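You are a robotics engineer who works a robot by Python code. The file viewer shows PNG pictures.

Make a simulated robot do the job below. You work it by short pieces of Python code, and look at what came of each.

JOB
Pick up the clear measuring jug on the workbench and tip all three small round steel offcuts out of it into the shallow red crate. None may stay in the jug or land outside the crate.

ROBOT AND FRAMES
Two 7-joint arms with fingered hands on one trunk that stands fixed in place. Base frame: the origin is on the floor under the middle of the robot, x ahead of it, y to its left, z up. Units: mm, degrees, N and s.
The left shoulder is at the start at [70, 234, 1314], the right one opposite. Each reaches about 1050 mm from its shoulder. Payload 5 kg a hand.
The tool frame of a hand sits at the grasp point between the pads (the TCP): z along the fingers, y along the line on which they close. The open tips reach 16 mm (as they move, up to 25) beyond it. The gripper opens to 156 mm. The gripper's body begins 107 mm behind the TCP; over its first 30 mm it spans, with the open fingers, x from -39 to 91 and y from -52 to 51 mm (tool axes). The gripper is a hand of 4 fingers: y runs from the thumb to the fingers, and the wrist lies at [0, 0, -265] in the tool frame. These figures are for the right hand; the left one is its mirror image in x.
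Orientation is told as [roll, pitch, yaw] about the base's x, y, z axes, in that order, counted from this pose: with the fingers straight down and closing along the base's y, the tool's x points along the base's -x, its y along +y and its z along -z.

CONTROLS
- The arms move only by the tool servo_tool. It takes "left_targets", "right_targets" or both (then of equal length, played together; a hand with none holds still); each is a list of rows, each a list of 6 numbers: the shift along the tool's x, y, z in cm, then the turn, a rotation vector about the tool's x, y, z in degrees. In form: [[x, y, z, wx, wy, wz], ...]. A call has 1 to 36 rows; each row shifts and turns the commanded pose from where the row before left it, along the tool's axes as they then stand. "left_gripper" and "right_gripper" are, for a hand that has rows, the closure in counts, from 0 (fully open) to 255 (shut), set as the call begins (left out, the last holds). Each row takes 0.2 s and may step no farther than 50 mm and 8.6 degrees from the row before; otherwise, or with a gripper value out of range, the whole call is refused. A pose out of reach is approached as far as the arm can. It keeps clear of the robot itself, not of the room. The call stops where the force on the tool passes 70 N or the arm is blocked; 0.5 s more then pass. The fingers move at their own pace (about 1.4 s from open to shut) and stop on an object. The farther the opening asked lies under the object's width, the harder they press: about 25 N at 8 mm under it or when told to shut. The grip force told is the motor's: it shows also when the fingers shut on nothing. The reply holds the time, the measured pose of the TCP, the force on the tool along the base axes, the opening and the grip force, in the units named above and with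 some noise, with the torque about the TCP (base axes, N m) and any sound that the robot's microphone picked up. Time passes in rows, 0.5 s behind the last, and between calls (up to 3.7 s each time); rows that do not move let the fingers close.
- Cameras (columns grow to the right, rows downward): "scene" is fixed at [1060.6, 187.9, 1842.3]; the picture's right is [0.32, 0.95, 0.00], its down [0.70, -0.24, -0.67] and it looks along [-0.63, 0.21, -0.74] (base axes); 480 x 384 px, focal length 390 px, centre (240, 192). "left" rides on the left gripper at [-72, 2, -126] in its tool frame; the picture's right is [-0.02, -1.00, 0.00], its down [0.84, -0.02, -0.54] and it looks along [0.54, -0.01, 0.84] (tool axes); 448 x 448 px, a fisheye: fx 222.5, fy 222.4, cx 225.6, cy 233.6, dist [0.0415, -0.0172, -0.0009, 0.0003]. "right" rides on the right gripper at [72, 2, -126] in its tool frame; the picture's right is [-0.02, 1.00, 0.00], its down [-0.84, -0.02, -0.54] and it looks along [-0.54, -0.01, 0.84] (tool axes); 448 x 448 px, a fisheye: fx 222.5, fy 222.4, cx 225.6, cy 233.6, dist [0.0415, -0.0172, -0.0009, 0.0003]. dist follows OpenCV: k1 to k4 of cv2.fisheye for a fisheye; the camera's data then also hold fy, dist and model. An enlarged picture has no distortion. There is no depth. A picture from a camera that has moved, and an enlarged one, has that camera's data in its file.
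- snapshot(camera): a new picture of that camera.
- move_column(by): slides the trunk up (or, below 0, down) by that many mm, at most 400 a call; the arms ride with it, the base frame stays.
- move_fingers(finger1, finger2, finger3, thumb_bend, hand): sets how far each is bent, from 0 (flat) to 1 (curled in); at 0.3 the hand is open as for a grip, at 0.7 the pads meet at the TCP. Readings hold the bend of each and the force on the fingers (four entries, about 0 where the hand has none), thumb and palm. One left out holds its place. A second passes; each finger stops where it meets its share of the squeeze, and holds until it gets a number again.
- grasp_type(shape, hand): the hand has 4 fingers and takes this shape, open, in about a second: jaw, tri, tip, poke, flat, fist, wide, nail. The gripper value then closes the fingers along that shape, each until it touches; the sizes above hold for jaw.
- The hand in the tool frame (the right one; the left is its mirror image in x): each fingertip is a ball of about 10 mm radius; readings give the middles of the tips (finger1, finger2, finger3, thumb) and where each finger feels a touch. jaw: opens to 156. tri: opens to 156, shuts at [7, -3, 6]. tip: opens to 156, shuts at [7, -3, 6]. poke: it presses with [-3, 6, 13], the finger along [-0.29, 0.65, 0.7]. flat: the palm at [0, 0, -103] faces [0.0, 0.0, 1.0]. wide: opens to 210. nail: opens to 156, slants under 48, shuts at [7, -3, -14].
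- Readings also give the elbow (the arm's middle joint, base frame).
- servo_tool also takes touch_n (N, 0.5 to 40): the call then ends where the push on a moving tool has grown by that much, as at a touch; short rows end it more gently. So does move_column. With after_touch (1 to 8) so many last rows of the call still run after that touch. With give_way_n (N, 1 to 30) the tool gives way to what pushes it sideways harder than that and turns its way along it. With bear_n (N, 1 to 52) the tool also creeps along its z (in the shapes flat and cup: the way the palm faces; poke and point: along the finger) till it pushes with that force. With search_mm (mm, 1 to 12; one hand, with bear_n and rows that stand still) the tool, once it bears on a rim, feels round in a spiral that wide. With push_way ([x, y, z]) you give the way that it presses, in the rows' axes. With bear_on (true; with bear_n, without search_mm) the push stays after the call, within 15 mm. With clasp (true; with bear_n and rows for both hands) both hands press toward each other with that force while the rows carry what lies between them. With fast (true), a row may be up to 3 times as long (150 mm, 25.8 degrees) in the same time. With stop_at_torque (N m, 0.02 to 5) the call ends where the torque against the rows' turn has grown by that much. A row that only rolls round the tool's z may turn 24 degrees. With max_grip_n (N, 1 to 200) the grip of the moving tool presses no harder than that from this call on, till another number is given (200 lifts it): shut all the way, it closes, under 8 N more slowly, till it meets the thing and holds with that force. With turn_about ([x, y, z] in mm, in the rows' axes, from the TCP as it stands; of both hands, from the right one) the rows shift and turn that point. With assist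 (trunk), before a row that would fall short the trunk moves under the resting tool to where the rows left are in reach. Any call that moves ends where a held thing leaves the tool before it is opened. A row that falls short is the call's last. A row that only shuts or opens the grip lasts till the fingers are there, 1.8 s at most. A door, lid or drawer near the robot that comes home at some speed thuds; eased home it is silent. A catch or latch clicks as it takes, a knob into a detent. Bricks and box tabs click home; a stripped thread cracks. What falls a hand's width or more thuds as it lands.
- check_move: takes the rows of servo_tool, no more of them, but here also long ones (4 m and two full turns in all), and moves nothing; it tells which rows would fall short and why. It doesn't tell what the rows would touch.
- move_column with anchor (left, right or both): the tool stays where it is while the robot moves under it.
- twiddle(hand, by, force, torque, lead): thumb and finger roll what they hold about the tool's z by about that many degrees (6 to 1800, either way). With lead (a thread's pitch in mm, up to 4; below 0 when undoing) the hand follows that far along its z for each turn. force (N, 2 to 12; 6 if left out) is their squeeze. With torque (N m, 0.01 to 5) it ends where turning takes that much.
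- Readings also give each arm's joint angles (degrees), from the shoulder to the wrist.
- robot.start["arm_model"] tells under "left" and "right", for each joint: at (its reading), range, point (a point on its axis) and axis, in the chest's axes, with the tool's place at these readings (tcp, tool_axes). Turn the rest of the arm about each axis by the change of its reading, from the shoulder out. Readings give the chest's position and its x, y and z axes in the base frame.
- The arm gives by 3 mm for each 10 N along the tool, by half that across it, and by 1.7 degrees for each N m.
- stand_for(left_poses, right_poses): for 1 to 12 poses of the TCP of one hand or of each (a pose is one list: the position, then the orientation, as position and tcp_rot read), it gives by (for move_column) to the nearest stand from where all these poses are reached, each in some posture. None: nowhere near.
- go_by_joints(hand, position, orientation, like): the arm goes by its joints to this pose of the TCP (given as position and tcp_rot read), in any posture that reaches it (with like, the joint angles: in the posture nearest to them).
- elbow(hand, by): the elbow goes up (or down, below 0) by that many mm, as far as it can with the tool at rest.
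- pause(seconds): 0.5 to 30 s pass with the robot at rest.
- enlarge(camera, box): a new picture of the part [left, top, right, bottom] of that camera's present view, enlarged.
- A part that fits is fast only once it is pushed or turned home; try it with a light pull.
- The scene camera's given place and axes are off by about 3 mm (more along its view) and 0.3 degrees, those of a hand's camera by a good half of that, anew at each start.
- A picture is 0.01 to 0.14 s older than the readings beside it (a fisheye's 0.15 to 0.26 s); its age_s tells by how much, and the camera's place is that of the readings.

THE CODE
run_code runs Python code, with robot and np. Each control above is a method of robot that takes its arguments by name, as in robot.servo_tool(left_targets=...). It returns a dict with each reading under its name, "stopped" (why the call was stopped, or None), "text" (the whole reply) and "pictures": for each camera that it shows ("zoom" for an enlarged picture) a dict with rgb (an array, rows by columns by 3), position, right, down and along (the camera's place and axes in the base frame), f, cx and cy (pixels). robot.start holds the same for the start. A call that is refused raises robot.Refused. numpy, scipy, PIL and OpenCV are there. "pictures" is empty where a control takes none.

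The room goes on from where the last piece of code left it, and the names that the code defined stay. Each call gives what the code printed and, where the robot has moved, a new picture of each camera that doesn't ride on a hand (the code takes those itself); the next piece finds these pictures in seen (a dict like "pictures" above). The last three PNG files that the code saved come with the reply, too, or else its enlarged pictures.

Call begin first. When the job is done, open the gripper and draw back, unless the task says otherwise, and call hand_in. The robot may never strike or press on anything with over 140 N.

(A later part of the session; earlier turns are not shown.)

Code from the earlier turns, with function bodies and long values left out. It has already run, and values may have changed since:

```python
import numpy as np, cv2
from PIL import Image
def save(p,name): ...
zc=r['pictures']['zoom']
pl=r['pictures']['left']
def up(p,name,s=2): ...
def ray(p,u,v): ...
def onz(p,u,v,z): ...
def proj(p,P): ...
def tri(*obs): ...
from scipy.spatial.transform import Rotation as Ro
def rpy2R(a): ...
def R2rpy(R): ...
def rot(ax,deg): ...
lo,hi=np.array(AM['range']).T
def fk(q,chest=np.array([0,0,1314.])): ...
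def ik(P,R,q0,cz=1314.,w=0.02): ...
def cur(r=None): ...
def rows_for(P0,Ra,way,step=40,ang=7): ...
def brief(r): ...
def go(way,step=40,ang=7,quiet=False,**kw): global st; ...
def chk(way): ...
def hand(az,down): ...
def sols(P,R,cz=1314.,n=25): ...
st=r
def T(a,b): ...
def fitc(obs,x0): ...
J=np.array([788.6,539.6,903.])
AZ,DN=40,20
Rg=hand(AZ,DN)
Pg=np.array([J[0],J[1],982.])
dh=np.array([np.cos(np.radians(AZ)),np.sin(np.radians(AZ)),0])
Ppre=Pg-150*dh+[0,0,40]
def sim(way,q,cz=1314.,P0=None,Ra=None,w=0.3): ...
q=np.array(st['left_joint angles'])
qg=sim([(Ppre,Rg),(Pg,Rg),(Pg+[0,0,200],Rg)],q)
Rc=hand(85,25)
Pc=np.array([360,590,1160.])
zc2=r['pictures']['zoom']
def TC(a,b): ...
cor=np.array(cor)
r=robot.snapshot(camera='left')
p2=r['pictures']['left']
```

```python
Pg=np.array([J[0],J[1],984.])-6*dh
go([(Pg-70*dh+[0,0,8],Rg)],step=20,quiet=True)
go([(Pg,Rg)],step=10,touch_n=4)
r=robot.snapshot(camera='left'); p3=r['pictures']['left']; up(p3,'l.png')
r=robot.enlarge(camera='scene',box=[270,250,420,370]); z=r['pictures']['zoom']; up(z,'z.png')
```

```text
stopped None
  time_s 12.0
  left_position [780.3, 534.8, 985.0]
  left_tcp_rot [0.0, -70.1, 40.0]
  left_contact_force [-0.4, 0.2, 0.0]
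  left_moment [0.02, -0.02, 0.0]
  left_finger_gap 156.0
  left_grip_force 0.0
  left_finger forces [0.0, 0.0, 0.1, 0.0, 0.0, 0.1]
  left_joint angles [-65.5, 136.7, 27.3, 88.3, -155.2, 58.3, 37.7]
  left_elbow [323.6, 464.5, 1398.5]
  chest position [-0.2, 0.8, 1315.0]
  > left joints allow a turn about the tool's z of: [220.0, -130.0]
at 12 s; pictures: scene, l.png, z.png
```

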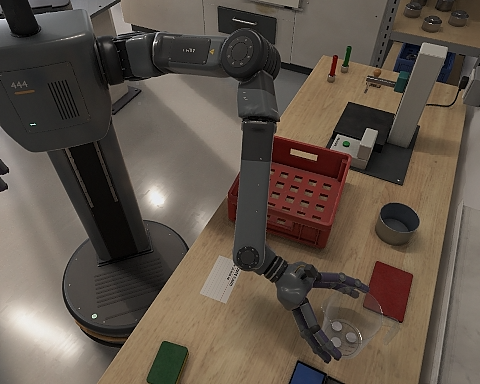

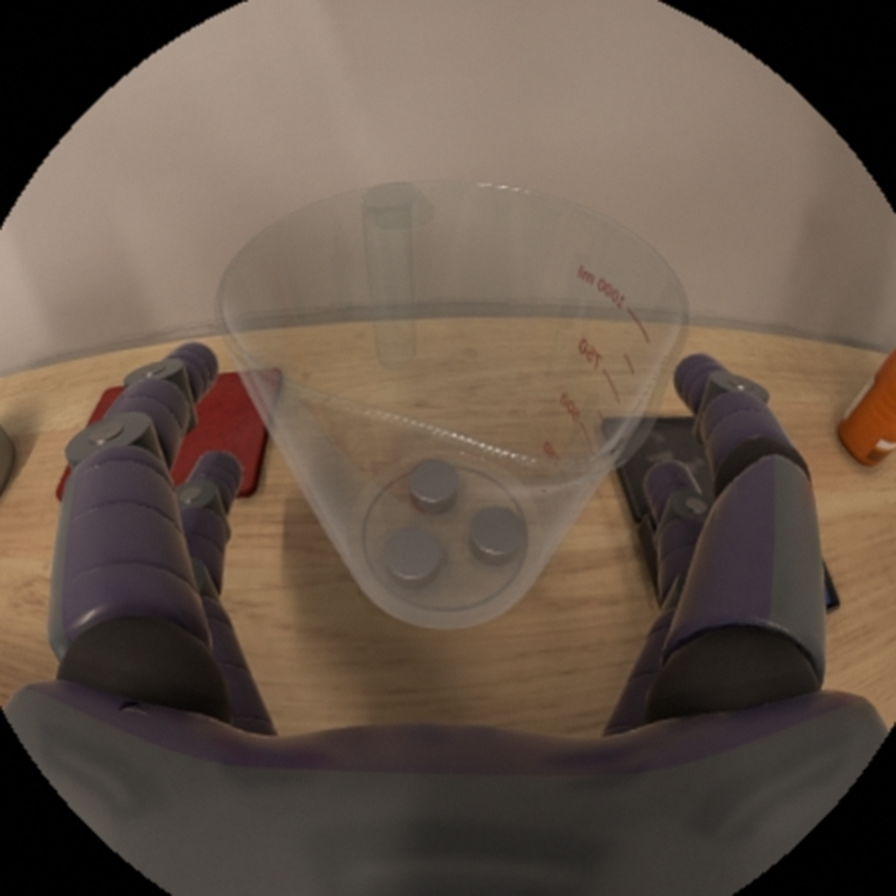

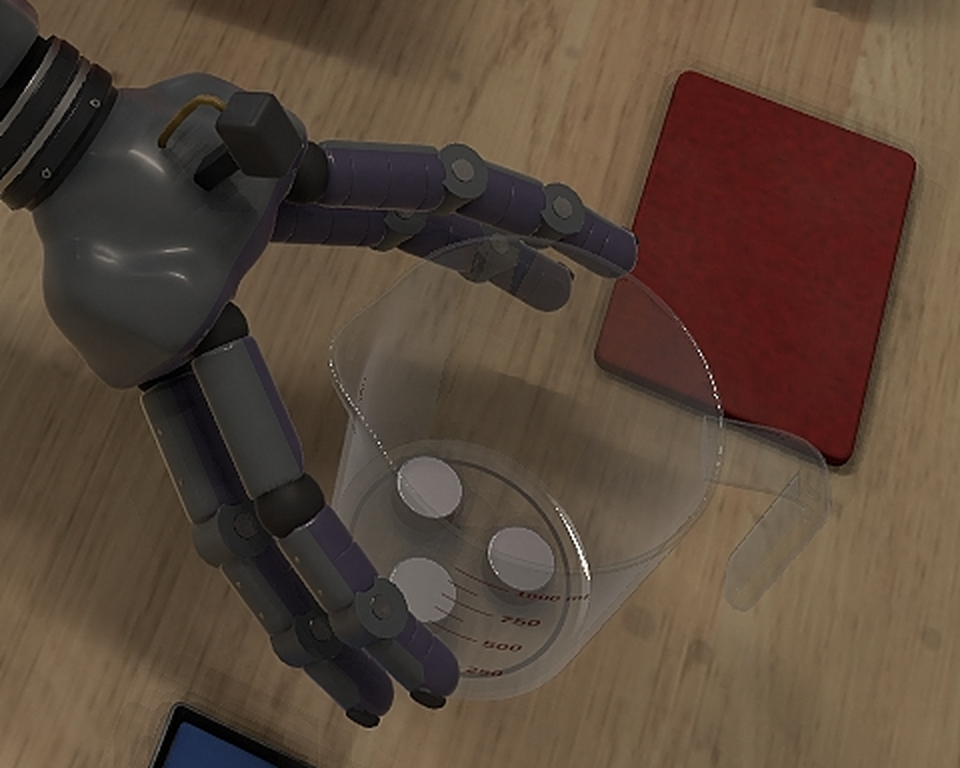

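```python
Pg=np.array([J[0],J[1],984.])-1*dh
go([(Pg,Rg)],step=3,quiet=True)
st=robot.servo_tool(left_targets=[[0,0,0,0,0,0]]*8,left_gripper=255,max_grip_n=20); print(st['text'])
r=robot.snapshot(camera='left'); p4=r['pictures']['left']; up(p4,'l.png')
r=robot.enlarge(camera='scene',box=[270,250,420,370]); z=r['pictures']['zoom']; up(z,'z.png')
```

```text
time_s: 17.0
left_position: [788.8, 539.4, 982.2]
left_tcp_rot: [-0.1, -69.9, 40.0]
left_contact_force: [0.2, -0.9, 0.6]
left_mean force: [0.14, 0.24, 0.0]
left_moment: [0.01, 0.05, 0.01]
left_finger_gap: 102.0
left_grip_force: 19.7
left_shape: jaw
left_bend: [0.44, 0.44, 0.44, 0.44]
left_finger forces: [18.5, 18.3, 16.8, 0.1, 19.6, 0.1]
left_fingertips: [[-22.5, 60.8, 6.1], [21.7, 61.2, 6.0], [21.6, -59.5, 5.9], [-21.4, -62.3, 6.1]]
left_touch: [[-22.1, 54.7, 3.8], [20.5, 53.7, 7.5], [21.9, -54.5, 4.5], [-22.5, -55.2, -4.4]]
left_joint angles: [-66.5, 137.2, 27.7, 86.1, -154.8, 57.0, 37.4]
left_elbow: [328.8, 460.8, 1396.5]
right_position: [450.5, -151.7, 1332.8]
right_tcp_rot: [0.0, 0.0, -0.1]
right_contact_force: [0.1, -0.4, 0.5]
right_mean force: [0.02, -0.03, -0.03]
right_moment: [0.02, 0.02, -0.02]
right_finger_gap: 155.8
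right_grip_force: 0.1
right_shape: jaw
right_bend: [0.3, 0.3, 0.3, 0.3]
right_finger forces: [0.0, 0.0, 0.1, 0.0, 0.1, 0.0]
right_fingertips: [[22.6, 87.7, 6.2], [-21.5, 86.4, 5.3], [-22.0, -87.4, 5.9], [21.7, -87.5, 5.7]]
right_joint angles: [121.3, 55.7, -78.8, 122.5, 126.6, -109.7, -14.8]
right_elbow: [261.7, -508.1, 1436.8]
left joints allow a turn about the tool's z of: [210.0, -130.0]
trunk travel left (down, up): [-700.0, 240.0]
chest position: [-0.2, 0.9, 1315.0]
chest axes: [[1.0, 0.0, -0.0003], [0.0, 1.0, -0.0001], [0.0003, 0.0001, 1.0]]
at 17 s; pictures: scene, l.png, z.png
```

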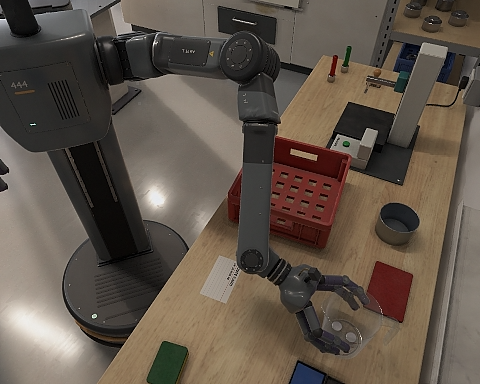

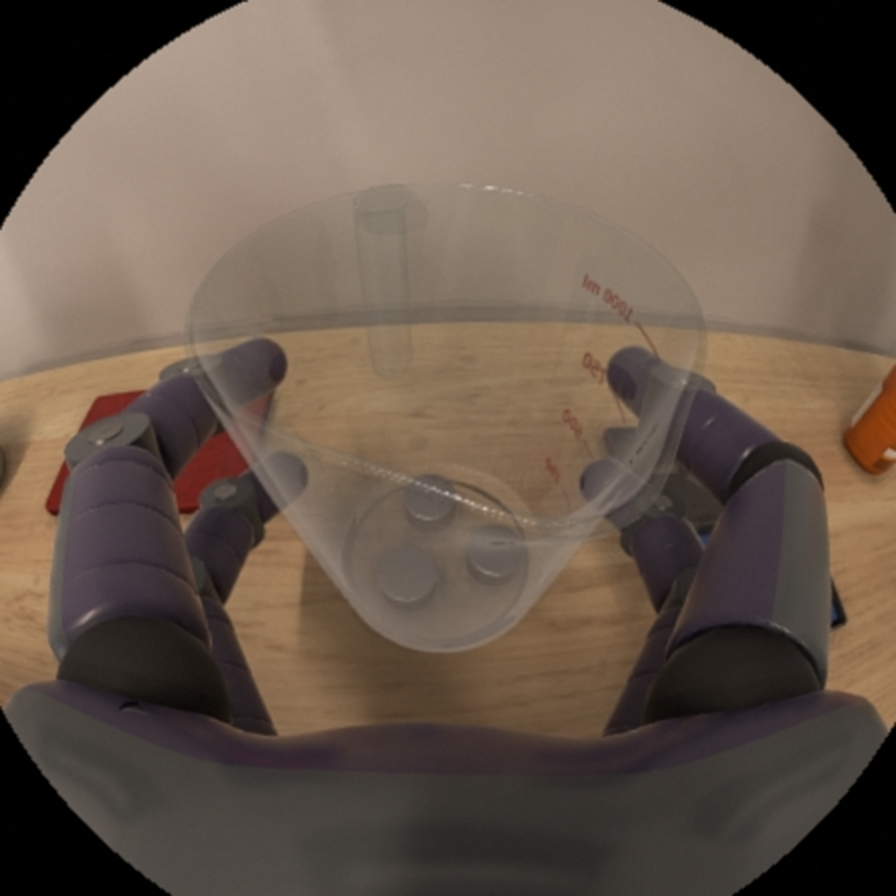

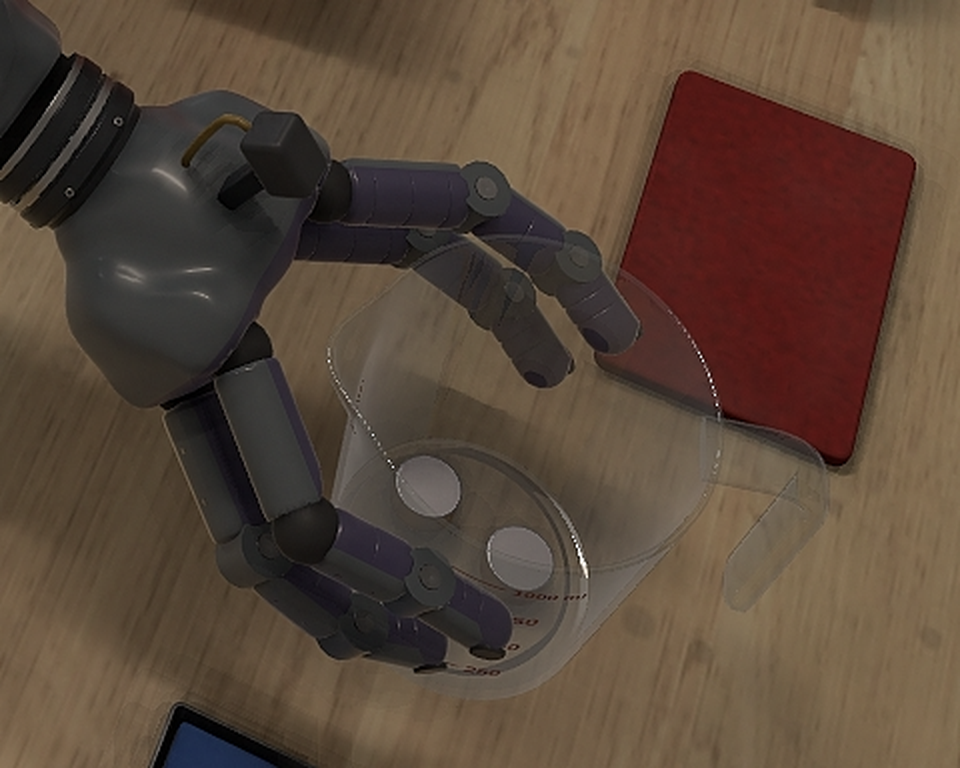

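```python
Pgm,Rgm=cur()
go([(Pgm+[0,0,40],Rg)],step=8,quiet=True)
st=robot.pause(seconds=1.0); brief(st); print(st['left_mean force'],st['left_touch'])
r=robot.snapshot(camera='left'); p5=r['pictures']['left']; up(p5,'l.png')
```

```text
stopped None
  time_s 19.4
  left_position [790.1, 539.5, 1022.4]
  left_tcp_rot [-0.1, -69.8, 40.7]
  left_contact_force [-0.4, -0.1, -3.2]
  left_moment [-0.05, 0.02, 0.0]
  left_finger_gap 102.0
  left_grip_force 19.6
  left_finger forces [18.5, 18.4, 16.9, 0.0, 19.6, 0.1]
  left_joint angles [-60.7, 135.8, 26.6, 88.8, -151.8, 57.1, 33.4]
  left_elbow [313.4, 467.9, 1416.2]
  chest position [0.0, 1.1, 1315.0]
[0.25, -0.05, -3.31] [[-21.8, 55.9, 3.4], [21.1, 54.5, 7.2], [22.4, -53.9, 4.6], [-21.4, -56.3, -5.5]]
at 19 s; pictures: scene, l.png
```

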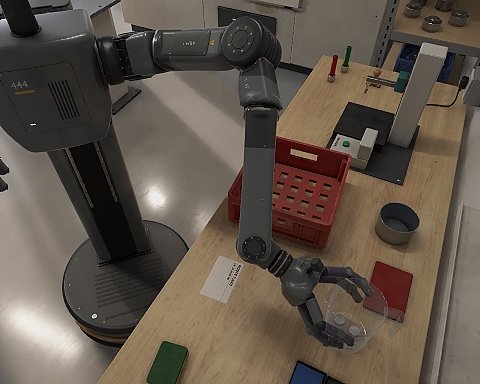

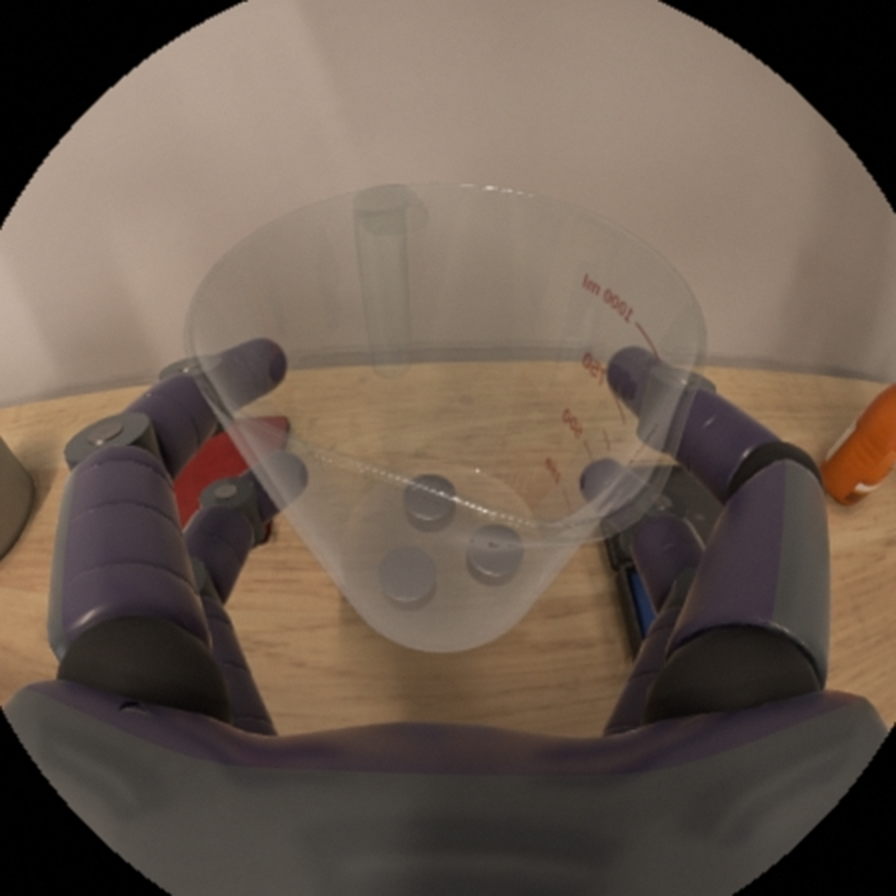

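```python
def tt(P): return (np.atleast_2d(P)-Pgm)@Rgm   # base (at grasp) -> tool
a=np.radians(np.arange(0,360,10)); circ=np.stack([np.cos(a),np.sin(a),0*a],1)
hd=np.array([np.cos(np.radians(57)),np.sin(np.radians(57)),0])
rimT=tt(J+[0,0,145]+59.5*circ); axT=Rgm.T@np.array([0,0,1.])
S=[(p,2) for p in rimT]
for h in (0,25,50,75,100,125): S+=[(p,2) for p in tt(J+[0,0,h]+(51+8.5*h/145)*circ)]
S+=[(tt(J+[0,0,142]-70*hd)[0],4)]
S+=[(tt(J+[0,0,h]+95*hd)[0],14) for h in (30,55,80,105,130)]+[(tt(J+[0,0,133]+72*hd)[0],14)]
for sx in (-22,22):
    for sy in (-1,1):
        S+=[(np.array([sx,sy*y,z]),r) for y,z,r in [(61,6,12),(76,-20,16),(80,-38,14),(83,-55,17),(68,-82,16),(50,-110,18)]]
S+=[(np.array(p,float),r) for p,r in [((0,0,-135),62),((0,0,-190),48),((0,0,-225),48),((0,0,-265),58),((-76,0,-130),26)]]
SP=np.array([s[0] for s in S]); SR=np.array([s[1] for s in S])
C=np.array([351,592,0.]); e1=np.array([np.cos(np.radians(50)),np.sin(np.radians(50)),0]); e2=np.array([-e1[1],e1[0],0])
def clear(P,R):
    W=P+SP@R.T; u=np.abs((W-C)@e1); v=np.abs((W-C)@e2); m=np.maximum(u,v)
    dxy=np.maximum(0,np.maximum(125-m,m-150)); dz=np.maximum(0,W[:,2]-1030)
    d=np.minimum(np.hypot(dxy,dz),W[:,2]-925)-SR
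    return d.min(),int(d.argmin())
def lip(R):
    W=rimT@R.T; return W[W[:,2].argmin()]
def tilt(R): return np.degrees(np.arccos((R@axT)[2]))
def place(R,xy,cl=20,zmin=965):
    L=lip(R); z=1150.
    while z>zmin and clear(np.array([xy[0],xy[1],z-2])-L,R)[0]>cl: z-=2
    return np.array([xy[0],xy[1],z])-L,z
for g in (85,95):
  for dn in (25,35):
    print(g,dn)
    for rho in (80,95,110,125,140,155,170):
        R=hand(g,dn)@rot([0,0,1],rho); ax=R@axT
        P,z=place(R,(365,585))
        print('  ',rho,'tilt',round(tilt(R)),'dir',round(np.degrees(np.arctan2(ax[1],ax[0]))),'P',P,'lipz',z,clear(P,R),len(S))
```

```text
85 25
   80 tilt 73 dir -20 P [ 289.7  612.9 1123.4] lipz 1086.0 (np.float64(20.77912503131869), 70) 288
   95 tilt 86 dir -25 P [ 299.7  610.1 1112.2] lipz 1058.0 (np.float64(21.1681297333421), 274) 288
   110 tilt 98 dir -32 P [ 317.3  615.1 1096.2] lipz 1028.0 (np.float64(20.72627284614277), 274) 288
   125 tilt 110 dir -40 P [ 331.6  609.7 1082.2] lipz 1004.0 (np.float64(21.051616578347016), 257) 288
   140 tilt 120 dir -51 P [ 345.8  603.8 1076.4] lipz 992.0 (np.float64(20.56383200196759), 255) 288
   155 tilt 129 dir -64 P [ 359.2  597.9 1087.5] lipz 1000.0 (np.float64(21.14889962245163), 254) 288
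   170 tilt 134 dir -82 P [ 361.1  590.8 1086.4] lipz 998.0 (np.float64(20.254429935523774), 287) 288
85 35
   80 tilt 71 dir -17 P [ 287.   609.2 1124.2] lipz 1090.0 (np.float64(20.320546543153537), 71) 288
   95 tilt 83 dir -24 P [ 300.5  619.2 1114. ] lipz 1064.0 (np.float64(21.619026374974844), 70) 288
   110 tilt 94 dir -33 P [ 312.7  617.8 1097.5] lipz 1034.0 (np.float64(20.115983988210473), 71) 288
   125 tilt 104 dir -43 P [ 325.8  615.3 1083.4] lipz 1010.0 (np.float64(21.74726023923376), 36) 288
   140 tilt 113 dir -54 P [ 338.7  612.  1084.2] lipz 1004.0 (np.float64(20.502281796616387), 253) 288
   155 tilt 120 dir -68 P [ 350.9  608.8 1096.2] lipz 1012.0 (np.float64(20.62622839127745), 254) 288
   170 tilt 124 dir -84 P [ 362.4  606.  1106.1] lipz 1020.0 (np.float64(20.971309013547582), 254) 288
95 25
   80 tilt 73 dir -10 P [ 286.1  599.4 1119.4] lipz 1082.0 (np.float64(20.190188289822576), 71) 288
   95 tilt 86 dir -15 P [ 296.3  598.4 1114.2] lipz 1060.0 (np.float64(20.31010633788184), 274) 288
   110 tilt 98 dir -22 P [ 312.8  606.4 1102.2] lipz 1034.0 (np.float64(20.664726933058944), 274) 288
   125 tilt 110 dir -30 P [ 327.8  603.6 1088.2] lipz 1010.0 (np.float64(20.53486791794039), 274) 288
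   140 tilt 120 dir -41 P [ 342.9  600.2 1084.4] lipz 1000.0 (np.float64(20.562429660179326), 262) 288
   155 tilt 129 dir -54 P [ 357.   596.7 1085.5] lipz 998.0 (np.float64(21.98450454495446), 287) 288
   170 tilt 134 dir -72 P [ 360.2  590.1 1090.4] lipz 1002.0 (np.float64(21.525745942471524), 287) 288
95 35
   80 tilt 71 dir -7 P [ 284.   595.3 1120.2] lipz 1086.0 (np.float64(20.920289992714164), 36) 288
   95 tilt 83 dir -14 P [ 295.5  607.5 1112. ] lipz 1062.0 (np.float64(20.36555778267225), 71) 288
   110 tilt 94 dir -23 P [ 307.8  608.3 1097.5] lipz 1034.0 (np.float64(20.262016990034127), 71) 288
   125 tilt 104 dir -33 P [ 321.1  608.  1089.4] lipz 1016.0 (np.float64(21.077613087904254), 253) 288
   140 tilt 113 dir -44 P [ 334.4  607.1 1078.2] lipz 998.0 (np.float64(20.792418531144335), 262) 288
   155 tilt 120 dir -58 P [ 347.   606.  1072.2] lipz 988.0 (np.float64(20.02729977645795), 253) 288
   170 tilt 124 dir -74 P [ 358.8  605.3 1096.1] lipz 1010.0 (np.float64(20.276217303348012), 253) 288
at 19 s; pictures: none, as the robot has not moved
```

```python
G=90
def HR(dn,rho): return hand(G,dn)@rot([0,0,1],rho)
carry=[(Pgm+[-20,-15,190],Rg),([560,540,1175],hand(62,20)),([335,598,1165],HR(20,0))]
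pour=[([312,604,1150],HR(22,45)),([291,608,1127],HR(25,80)),([299,606,1116],HR(25,95)),([315,611,1102],HR(26,110)),([330,607,1088],HR(26,125)),([344,602,1085],HR(26,140)),([357,597,1089],HR(26,155))]
chk(carry+pour)
def pathclear(way):
    P0,Ra=cur()
    for P1,Rb in way:
        rv=Ro.from_matrix(Ra.T@Rb).as_rotvec(); P1=np.array(P1,float)
        print(round(min(clear(P0+(P1-P0)*s,Ra@Ro.from_rotvec(rv*s).as_matrix())[0] for s in np.linspace(0,1,11))),round(tilt(Rb)),P1+lip(Rb))
        P0,Ra=P1,Rb
pathclear(carry+pour)
go(carry,step=20,ang=3)
r=robot.snapshot(camera='left'); p6=r['pictures']['left']; up(p6,'l.png')
```

```text
every row is in reach
left fingertips at the last pose, as now bent (base frame): [[421.0, 606.0, 1093.0], [402.0, 623.0, 1128.0], [293.0, 602.0, 1083.0], [309.0, 584.0, 1046.0]]
16 0 [ 738.9  472.9 1237.9]
64 0 [ 551.5  481.1 1240.7]
58 0 [ 355.2  542.  1230.7]
54 42 [ 399.4  594.  1159.4]
26 73 [ 368.4  586.8 1089.6]
24 86 [ 366.3  586.7 1061.8]
23 98 [ 365.1  583.9 1034.2]
23 110 [ 365.4  583.9 1010.2]
21 120 [ 364.7  583.5 1000.9]
21 128 [ 363.9  583.2 1001.8]
stopped None
  time_s 26.1
  left_position [334.5, 598.2, 1164.9]
  left_tcp_rot [-0.3, -69.9, 89.8]
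  left_contact_force [0.7, -0.3, -3.3]
  left_moment [-0.04, 0.0, 0.0]
  left_finger_gap 101.9
  left_grip_force 19.5
  left_finger forces [18.5, 18.5, 17.1, 0.1, 19.2, 0.1]
  left_joint angles [11.9, 130.9, -25.7, 139.5, -124.7, 99.5, 43.0]
  left_elbow [53.3, 509.0, 1536.2]
  chest position [-0.4, 1.2, 1315.0]
  > left joints allow a turn about the tool's z of: [220.0, -140.0]
at 26 s; pictures: scene, l.png
```

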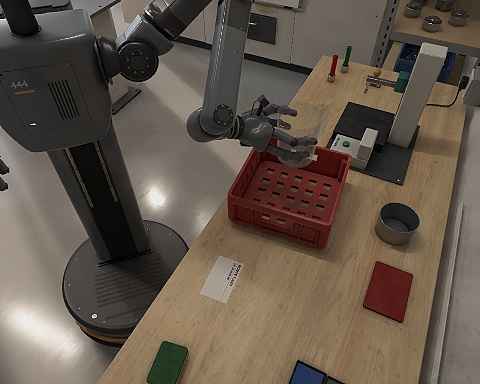

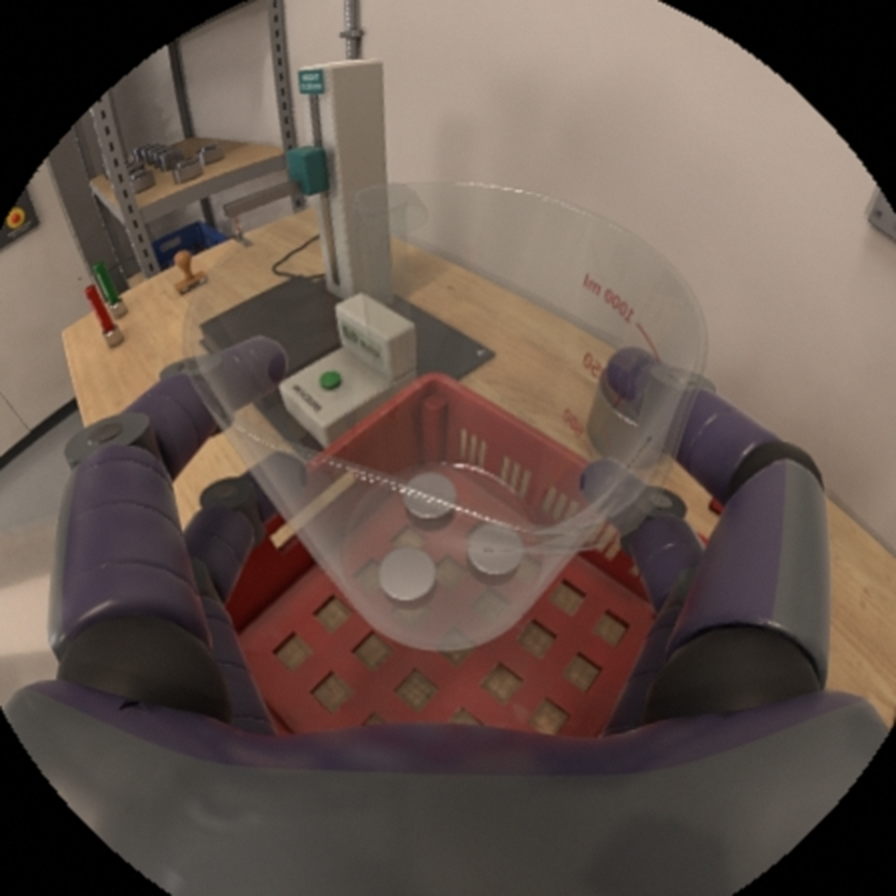

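```python
go(pour[:2],step=10,ang=3)
r=robot.snapshot(camera='left'); p7=r['pictures']['left']; up(p7,'l.png')
r=robot.enlarge(camera='scene',box=[190,90,390,260]); z=r['pictures']['zoom']; up(z,'z.png')
```

```text
stopped None
  time_s 32.1
  left_position [290.2, 609.3, 1128.2]
  left_tcp_rot [65.1, -9.2, 4.5]
  left_contact_force [-0.1, -0.1, -3.7]
  left_moment [-0.04, -0.15, -0.01]
  left_finger_gap 101.8
  left_grip_force 19.7
  left_finger forces [18.0, 18.2, 18.5, 0.0, 19.9, 0.1]
  left_joint angles [14.9, 137.3, -35.5, 143.4, -124.0, 89.2, -32.7]
  left_elbow [30.7, 485.0, 1554.6]
  chest position [-1.0, -0.4, 1312.6]
  > left joints allow a turn about the tool's z of: [140.0, -210.0]
at 32 s; pictures: scene, l.png, z.png
```

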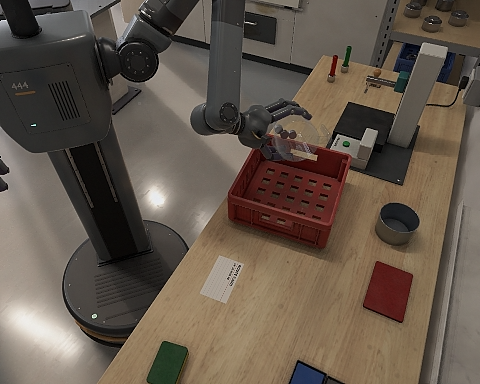

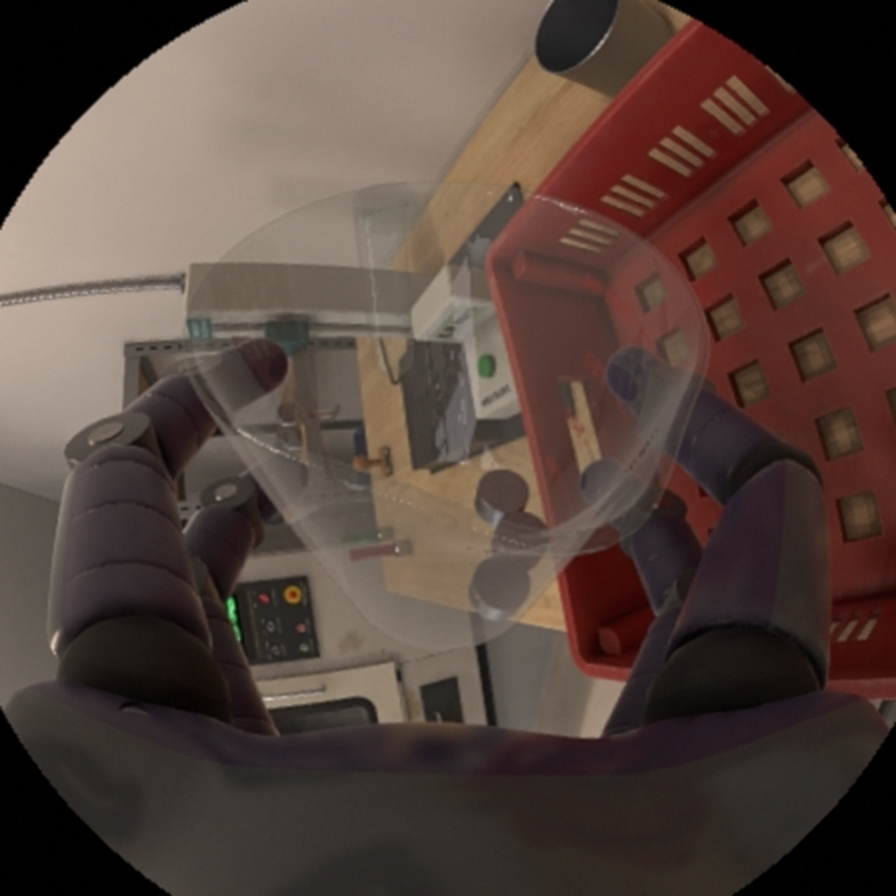

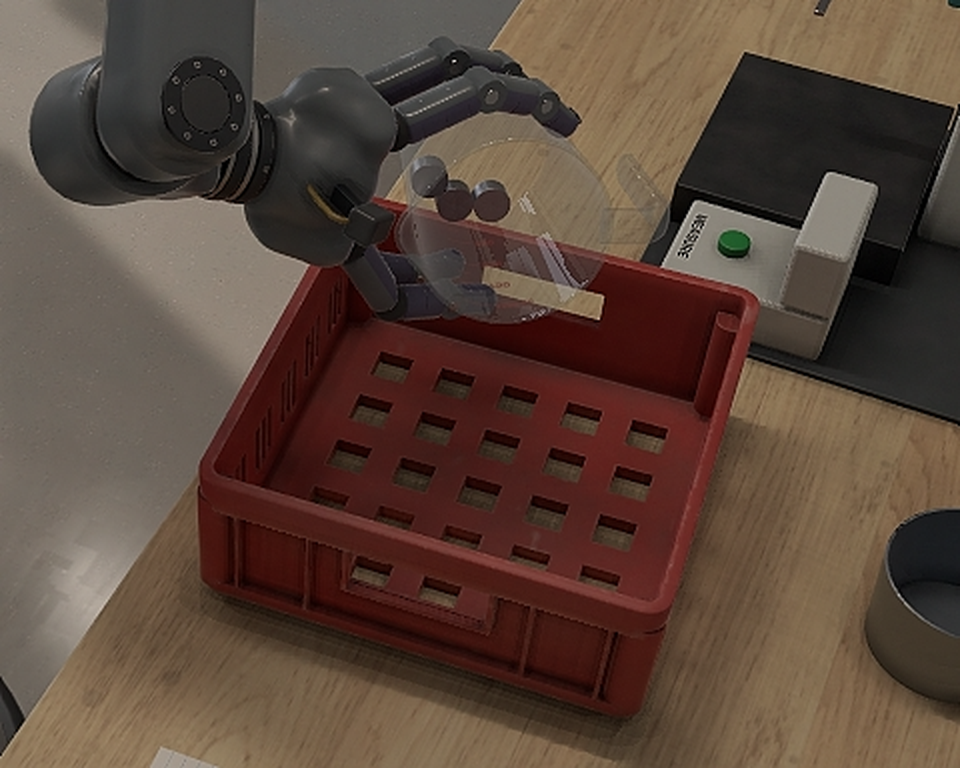

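```python
go(pour[2:4],step=6,ang=2)
P,R=cur(); print('tilt',tilt(R),'lip',P+lip(R),clear(P,R))
r=robot.snapshot(camera='left'); p8=r['pictures']['left']; up(p8,'l.png')
r=robot.enlarge(camera='scene',box=[190,90,390,260]); z=r['pictures']['zoom']; up(z,'z.png')
```

```text
stopped None
  time_s 35.8
  left_position [316.1, 610.2, 1100.8]
  left_tcp_rot [62.3, 18.1, -9.3]
  left_contact_force [-0.9, 0.4, -2.7]
  left_moment [-0.02, -0.01, 0.04]
  left_finger_gap 101.8
  left_grip_force 20.1
  left_finger forces [18.1, 18.4, 18.4, 0.1, 19.7, 0.0]
  left_joint angles [3.8, 136.0, -29.4, 138.5, -122.4, 86.4, -59.1]
  left_elbow [83.6, 488.9, 1552.8]
  chest position [-0.9, -0.5, 1312.6]
  > left joints allow a turn about the tool's z of: [120.0, -260.0]
tilt 98.07197528836474 lip [ 365.9  582.7 1032.9] (np.float64(22.585113248243537), 274)
at 36 s; pictures: scene, l.png, z.png
```

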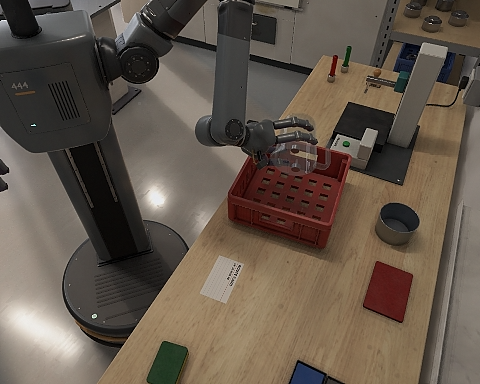

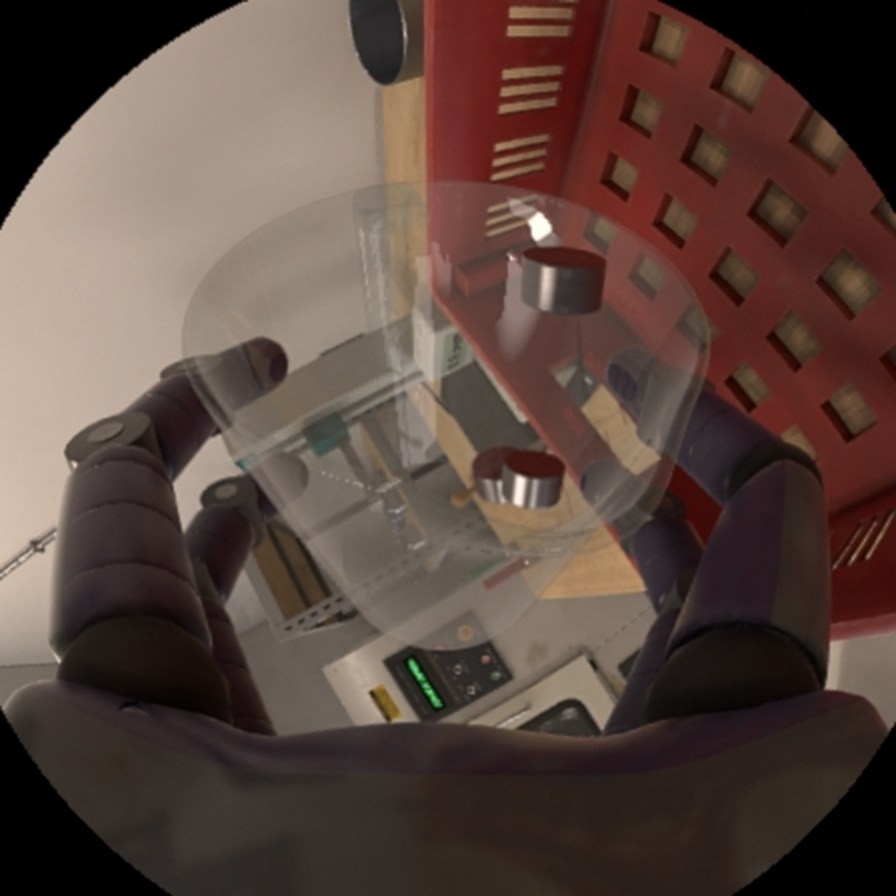

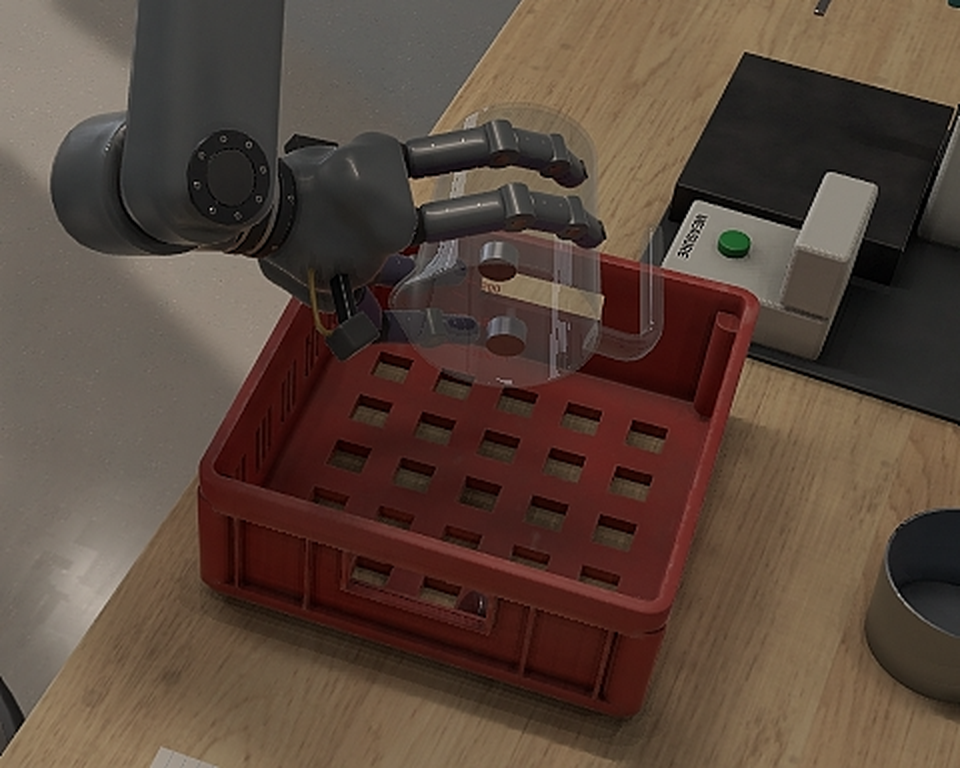

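```python
go(pour[4:6],step=4,ang=1.5)
st=robot.pause(seconds=1.5); brief(st); print(st['left_mean force'])
P,R=cur(); print('tilt',tilt(R),'lip',P+lip(R),clear(P,R))
r=robot.snapshot(camera='left'); p9=r['pictures']['left']; up(p9,'l.png')
r=robot.enlarge(camera='scene',box=[190,90,390,260]); z=r['pictures']['zoom']; up(z,'z.png')
```

```text
stopped None
  time_s 42.6
  left_position [343.6, 602.7, 1086.0]
  left_tcp_rot [52.8, 43.1, -27.6]
  left_contact_force [-0.7, 0.2, -1.2]
  left_moment [-0.05, -0.02, -0.01]
  left_finger_gap 101.8
  left_grip_force 20.6
  left_finger forces [18.2, 18.7, 18.0, 0.1, 19.2, 0.1]
  left_joint angles [-4.9, 132.1, -22.1, 134.3, -122.4, 89.0, -86.9]
  left_elbow [119.3, 503.3, 1536.9]
  chest position [0.4, 0.5, 1314.0]
  > left joints allow a turn about the tool's z of: [90.0, -280.0]
  > heard: thud
stopped None
  time_s 44.1
  left_position [343.4, 602.6, 1086.0]
  left_tcp_rot [52.8, 43.1, -27.6]
  left_contact_force [-0.3, -0.3, -1.4]
  left_moment [-0.05, 0.02, 0.01]
  left_finger_gap 101.8
  left_grip_force 20.0
  left_finger forces [18.2, 18.7, 18.0, 0.1, 19.3, 0.0]
  left_joint angles [-4.8, 132.1, -22.2, 134.3, -122.4, 89.0, -86.8]
  left_elbow [119.3, 503.3, 1536.9]
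  chest position [0.4, 0.4, 1314.0]
[0.06, -0.02, -1.56]
tilt 119.36011061220213 lip [ 364.7  583.8 1002.1] (np.float64(21.95783309129132), 262)
at 44 s; pictures: scene, l.png, z.png
```

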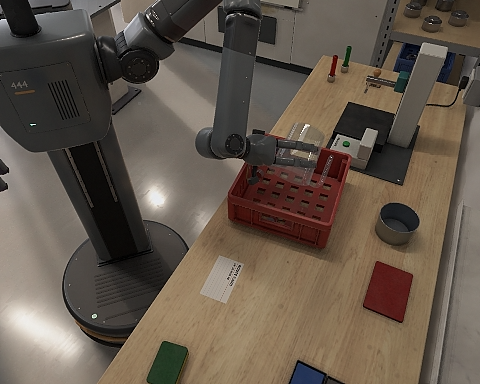

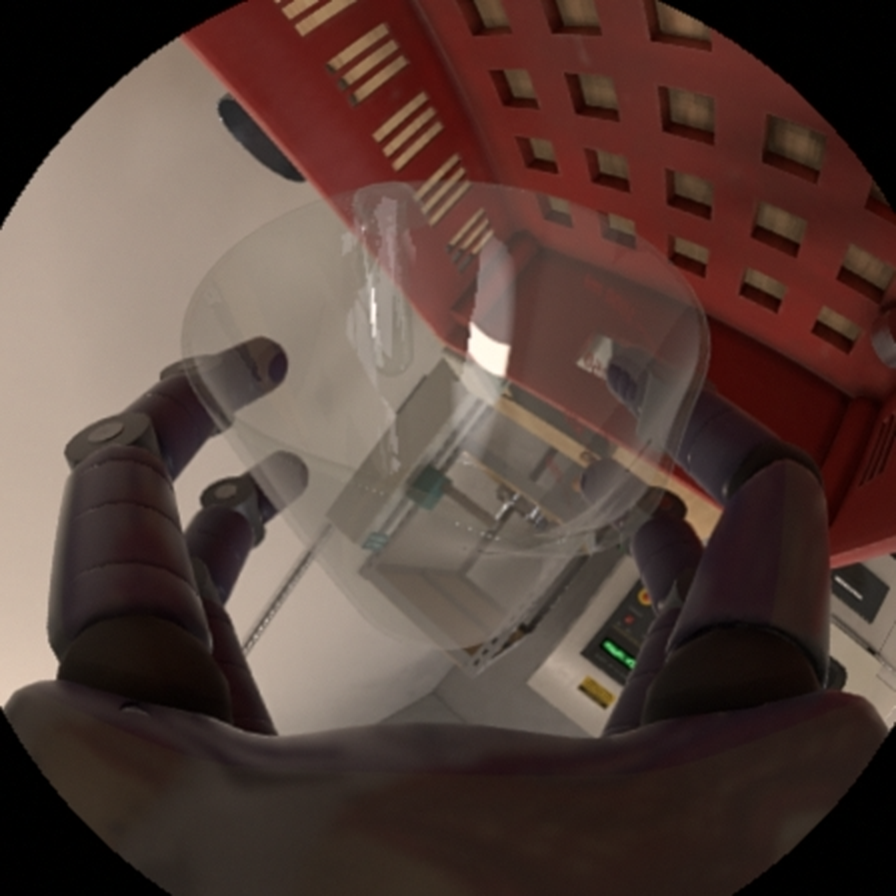

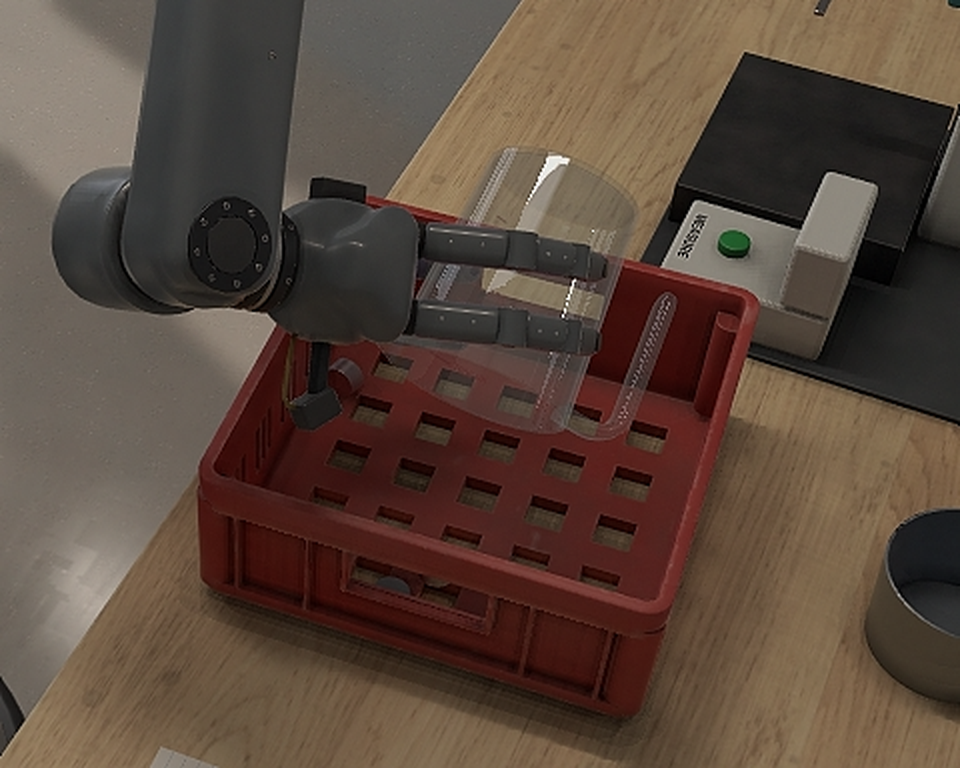

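```python
back=[(np.array(pour[5][0])+[0,0,45],pour[5][1]),([320,606,1150],HR(25,100)),([320,602,1165],HR(22,50)),([345,575,1175],HR(20,0))]
pathclear(back); chk(back)
go(back,step=15,ang=4)
r=robot.snapshot(camera='left'); p10=r['pictures']['left']; up(p10,'l.png')
r=robot.enlarge(camera='scene',box=[190,90,390,260]); z=r['pictures']['zoom']; up(z,'z.png')
```

```text
22 120 [ 364.7  583.5 1045.9]
40 90 [ 382.   584.3 1090.7]
61 47 [ 407.5  589.1 1167.3]
70 0 [ 365.2  519.  1240.7]
every row is in reach
left fingertips at the last pose, as now bent (base frame): [[284.0, 588.0, 1194.0], [285.0, 573.0, 1153.0], [405.0, 573.0, 1152.0], [407.0, 588.0, 1194.0]]
stopped None
  time_s 53.0
  left_position [345.6, 574.4, 1175.3]
  left_tcp_rot [1.0, -70.2, 89.4]
  left_contact_force [-0.1, 0.1, -2.3]
  left_moment [-0.02, 0.0, 0.01]
  left_finger_gap 101.8
  left_grip_force 19.7
  left_finger forces [18.4, 19.0, 17.7, 0.0, 18.9, 0.1]
  left_joint angles [7.2, 129.6, -18.0, 138.6, -121.2, 103.8, 43.5]
  left_elbow [73.7, 510.3, 1534.9]
  chest position [0.6, -0.2, 1315.1]
  > left joints allow a turn about the tool's z of: [220.0, -140.0]
at 53 s; pictures: scene, l.png, z.png
```

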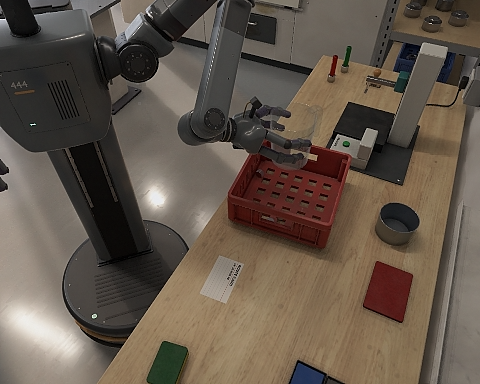

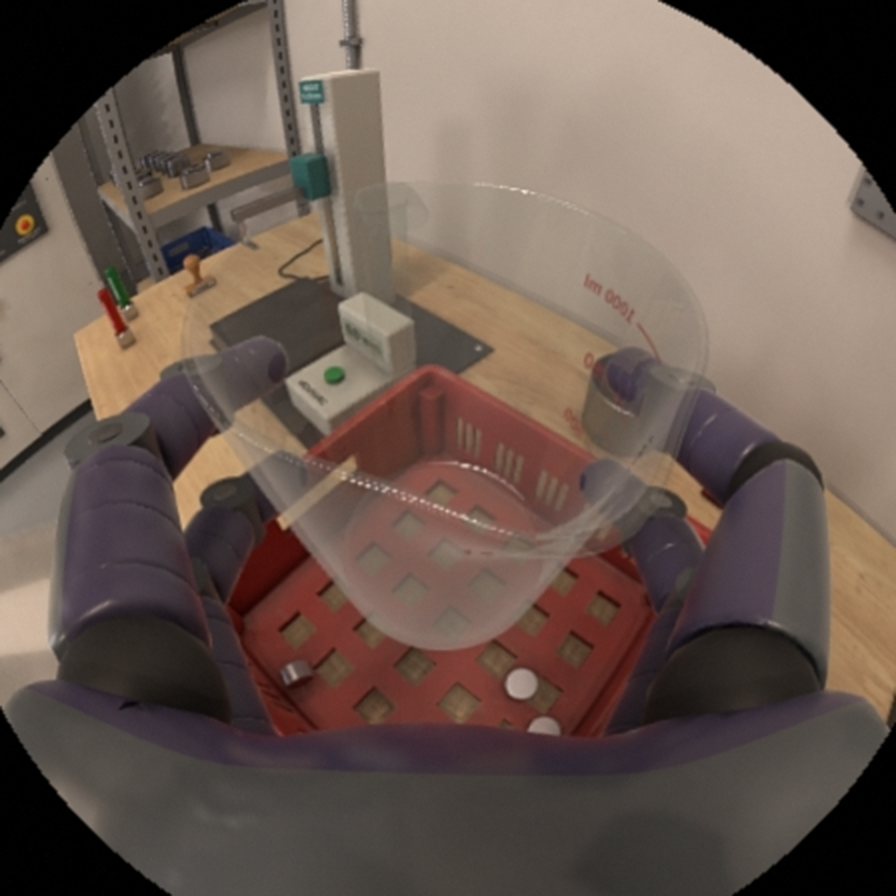

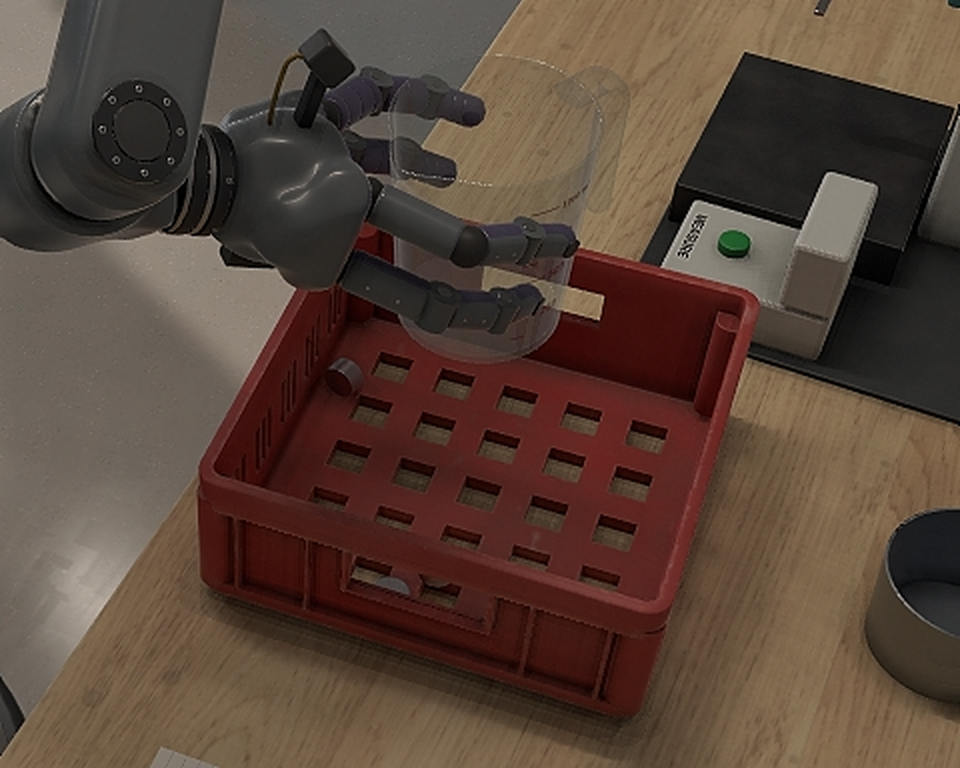

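```python
ret=[([560,540,1175],hand(62,20)),(Pgm+[-20,-15,185],Rgm),(Pgm+[0,0,60],Rgm),(Pgm+[0,0,15],Rgm)]
chk(ret)
go(ret[:2],step=20,ang=3,quiet=True)
go(ret[2:],step=14,ang=3)
r=robot.snapshot(camera='left'); p11=r['pictures']['left']; up(p11,'l.png')
```

```text
every row is in reach
left fingertips at the last pose, as now bent (base frame): [[760.0, 594.0, 1018.0], [749.0, 583.0, 976.0], [826.0, 491.0, 977.0], [839.0, 499.0, 1018.0]]
stopped None
  time_s 61.4
  left_position [788.5, 538.3, 996.7]
  left_tcp_rot [-1.0, -69.9, 40.4]
  left_contact_force [0.3, -0.5, -2.1]
  left_moment [-0.02, 0.03, 0.0]
  left_finger_gap 101.6
  left_grip_force 19.9
  left_finger forces [19.2, 19.0, 17.9, 0.0, 19.5, 0.1]
  left_joint angles [-63.9, 136.9, 26.4, 87.5, -154.1, 56.5, 36.9]
  left_elbow [322.8, 463.2, 1410.4]
  chest position [0.2, 0.6, 1315.4]
  > left joints allow a turn about the tool's z of: [210.0, -140.0]
at 61 s; pictures: scene, l.png
```

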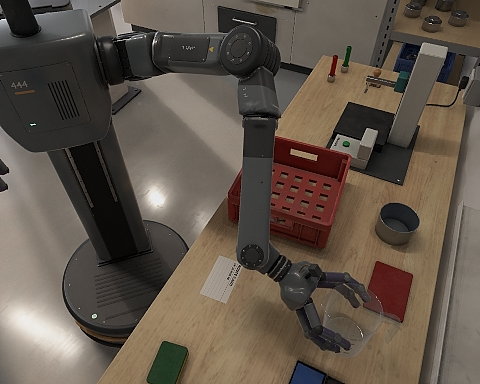

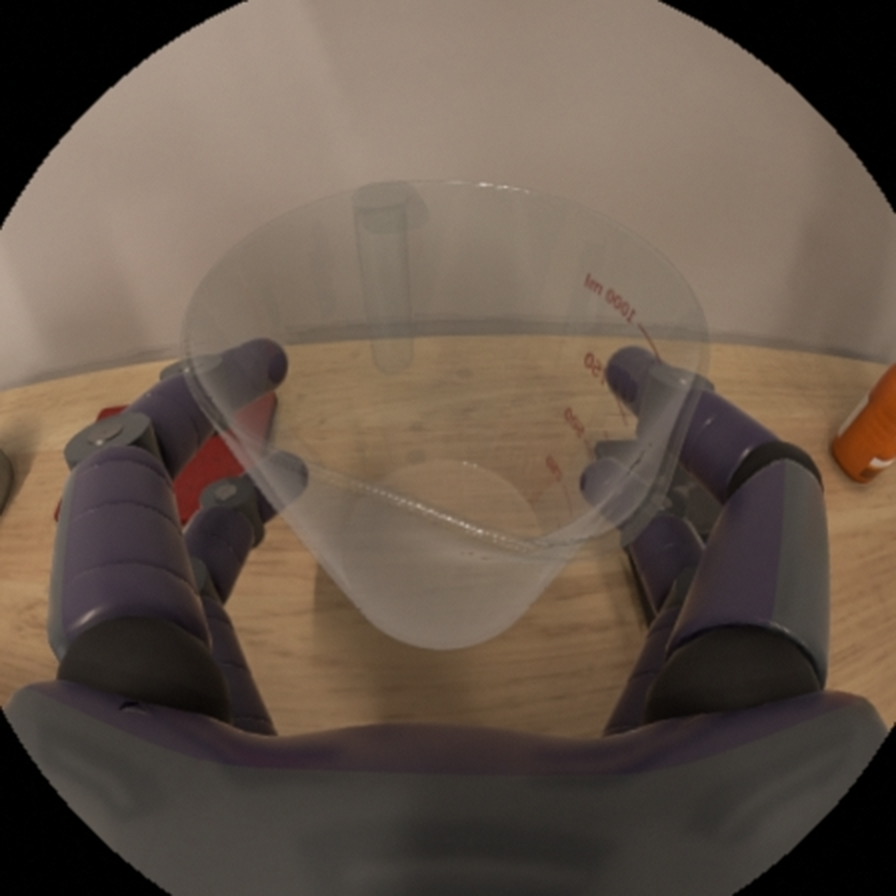

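```python
go([(Pgm+[0,0,-5],Rgm)],step=1.5,touch_n=3)
st=robot.pause(seconds=0.6); print(st['left_mean force'],st['left_position'])
```

```text
stopped stopped in row 11 (left hand): the force on the tool changed by as much as was asked; the commanded pose now lies on the row's line, as far along as the tool got
  time_s 64.1
  left_position [788.4, 539.5, 983.5]
  left_tcp_rot [0.0, -69.6, 40.1]
  left_contact_force [0.3, 0.2, -0.7]
  left_moment [-0.04, 0.04, 0.03]
  left_finger_gap 101.6
  left_grip_force 20.1
  left_finger forces [19.3, 19.4, 18.0, 0.1, 19.5, 0.0]
  left_joint angles [-65.9, 137.7, 26.9, 86.0, -153.8, 56.5, 37.5]
  left_elbow [330.6, 458.9, 1399.3]
  chest position [0.2, 0.6, 1315.4]
  > left joints allow a turn about the tool's z of: [210.0, -130.0]
  > stopped in row 11 (left hand): the force on the tool changed by as much as was asked; the commanded pose now lies on the row's line, as far along as the tool got
[0.06, -0.05, -1.3] [787.7, 539.3, 984.8]
at 65 s; pictures: scene
```

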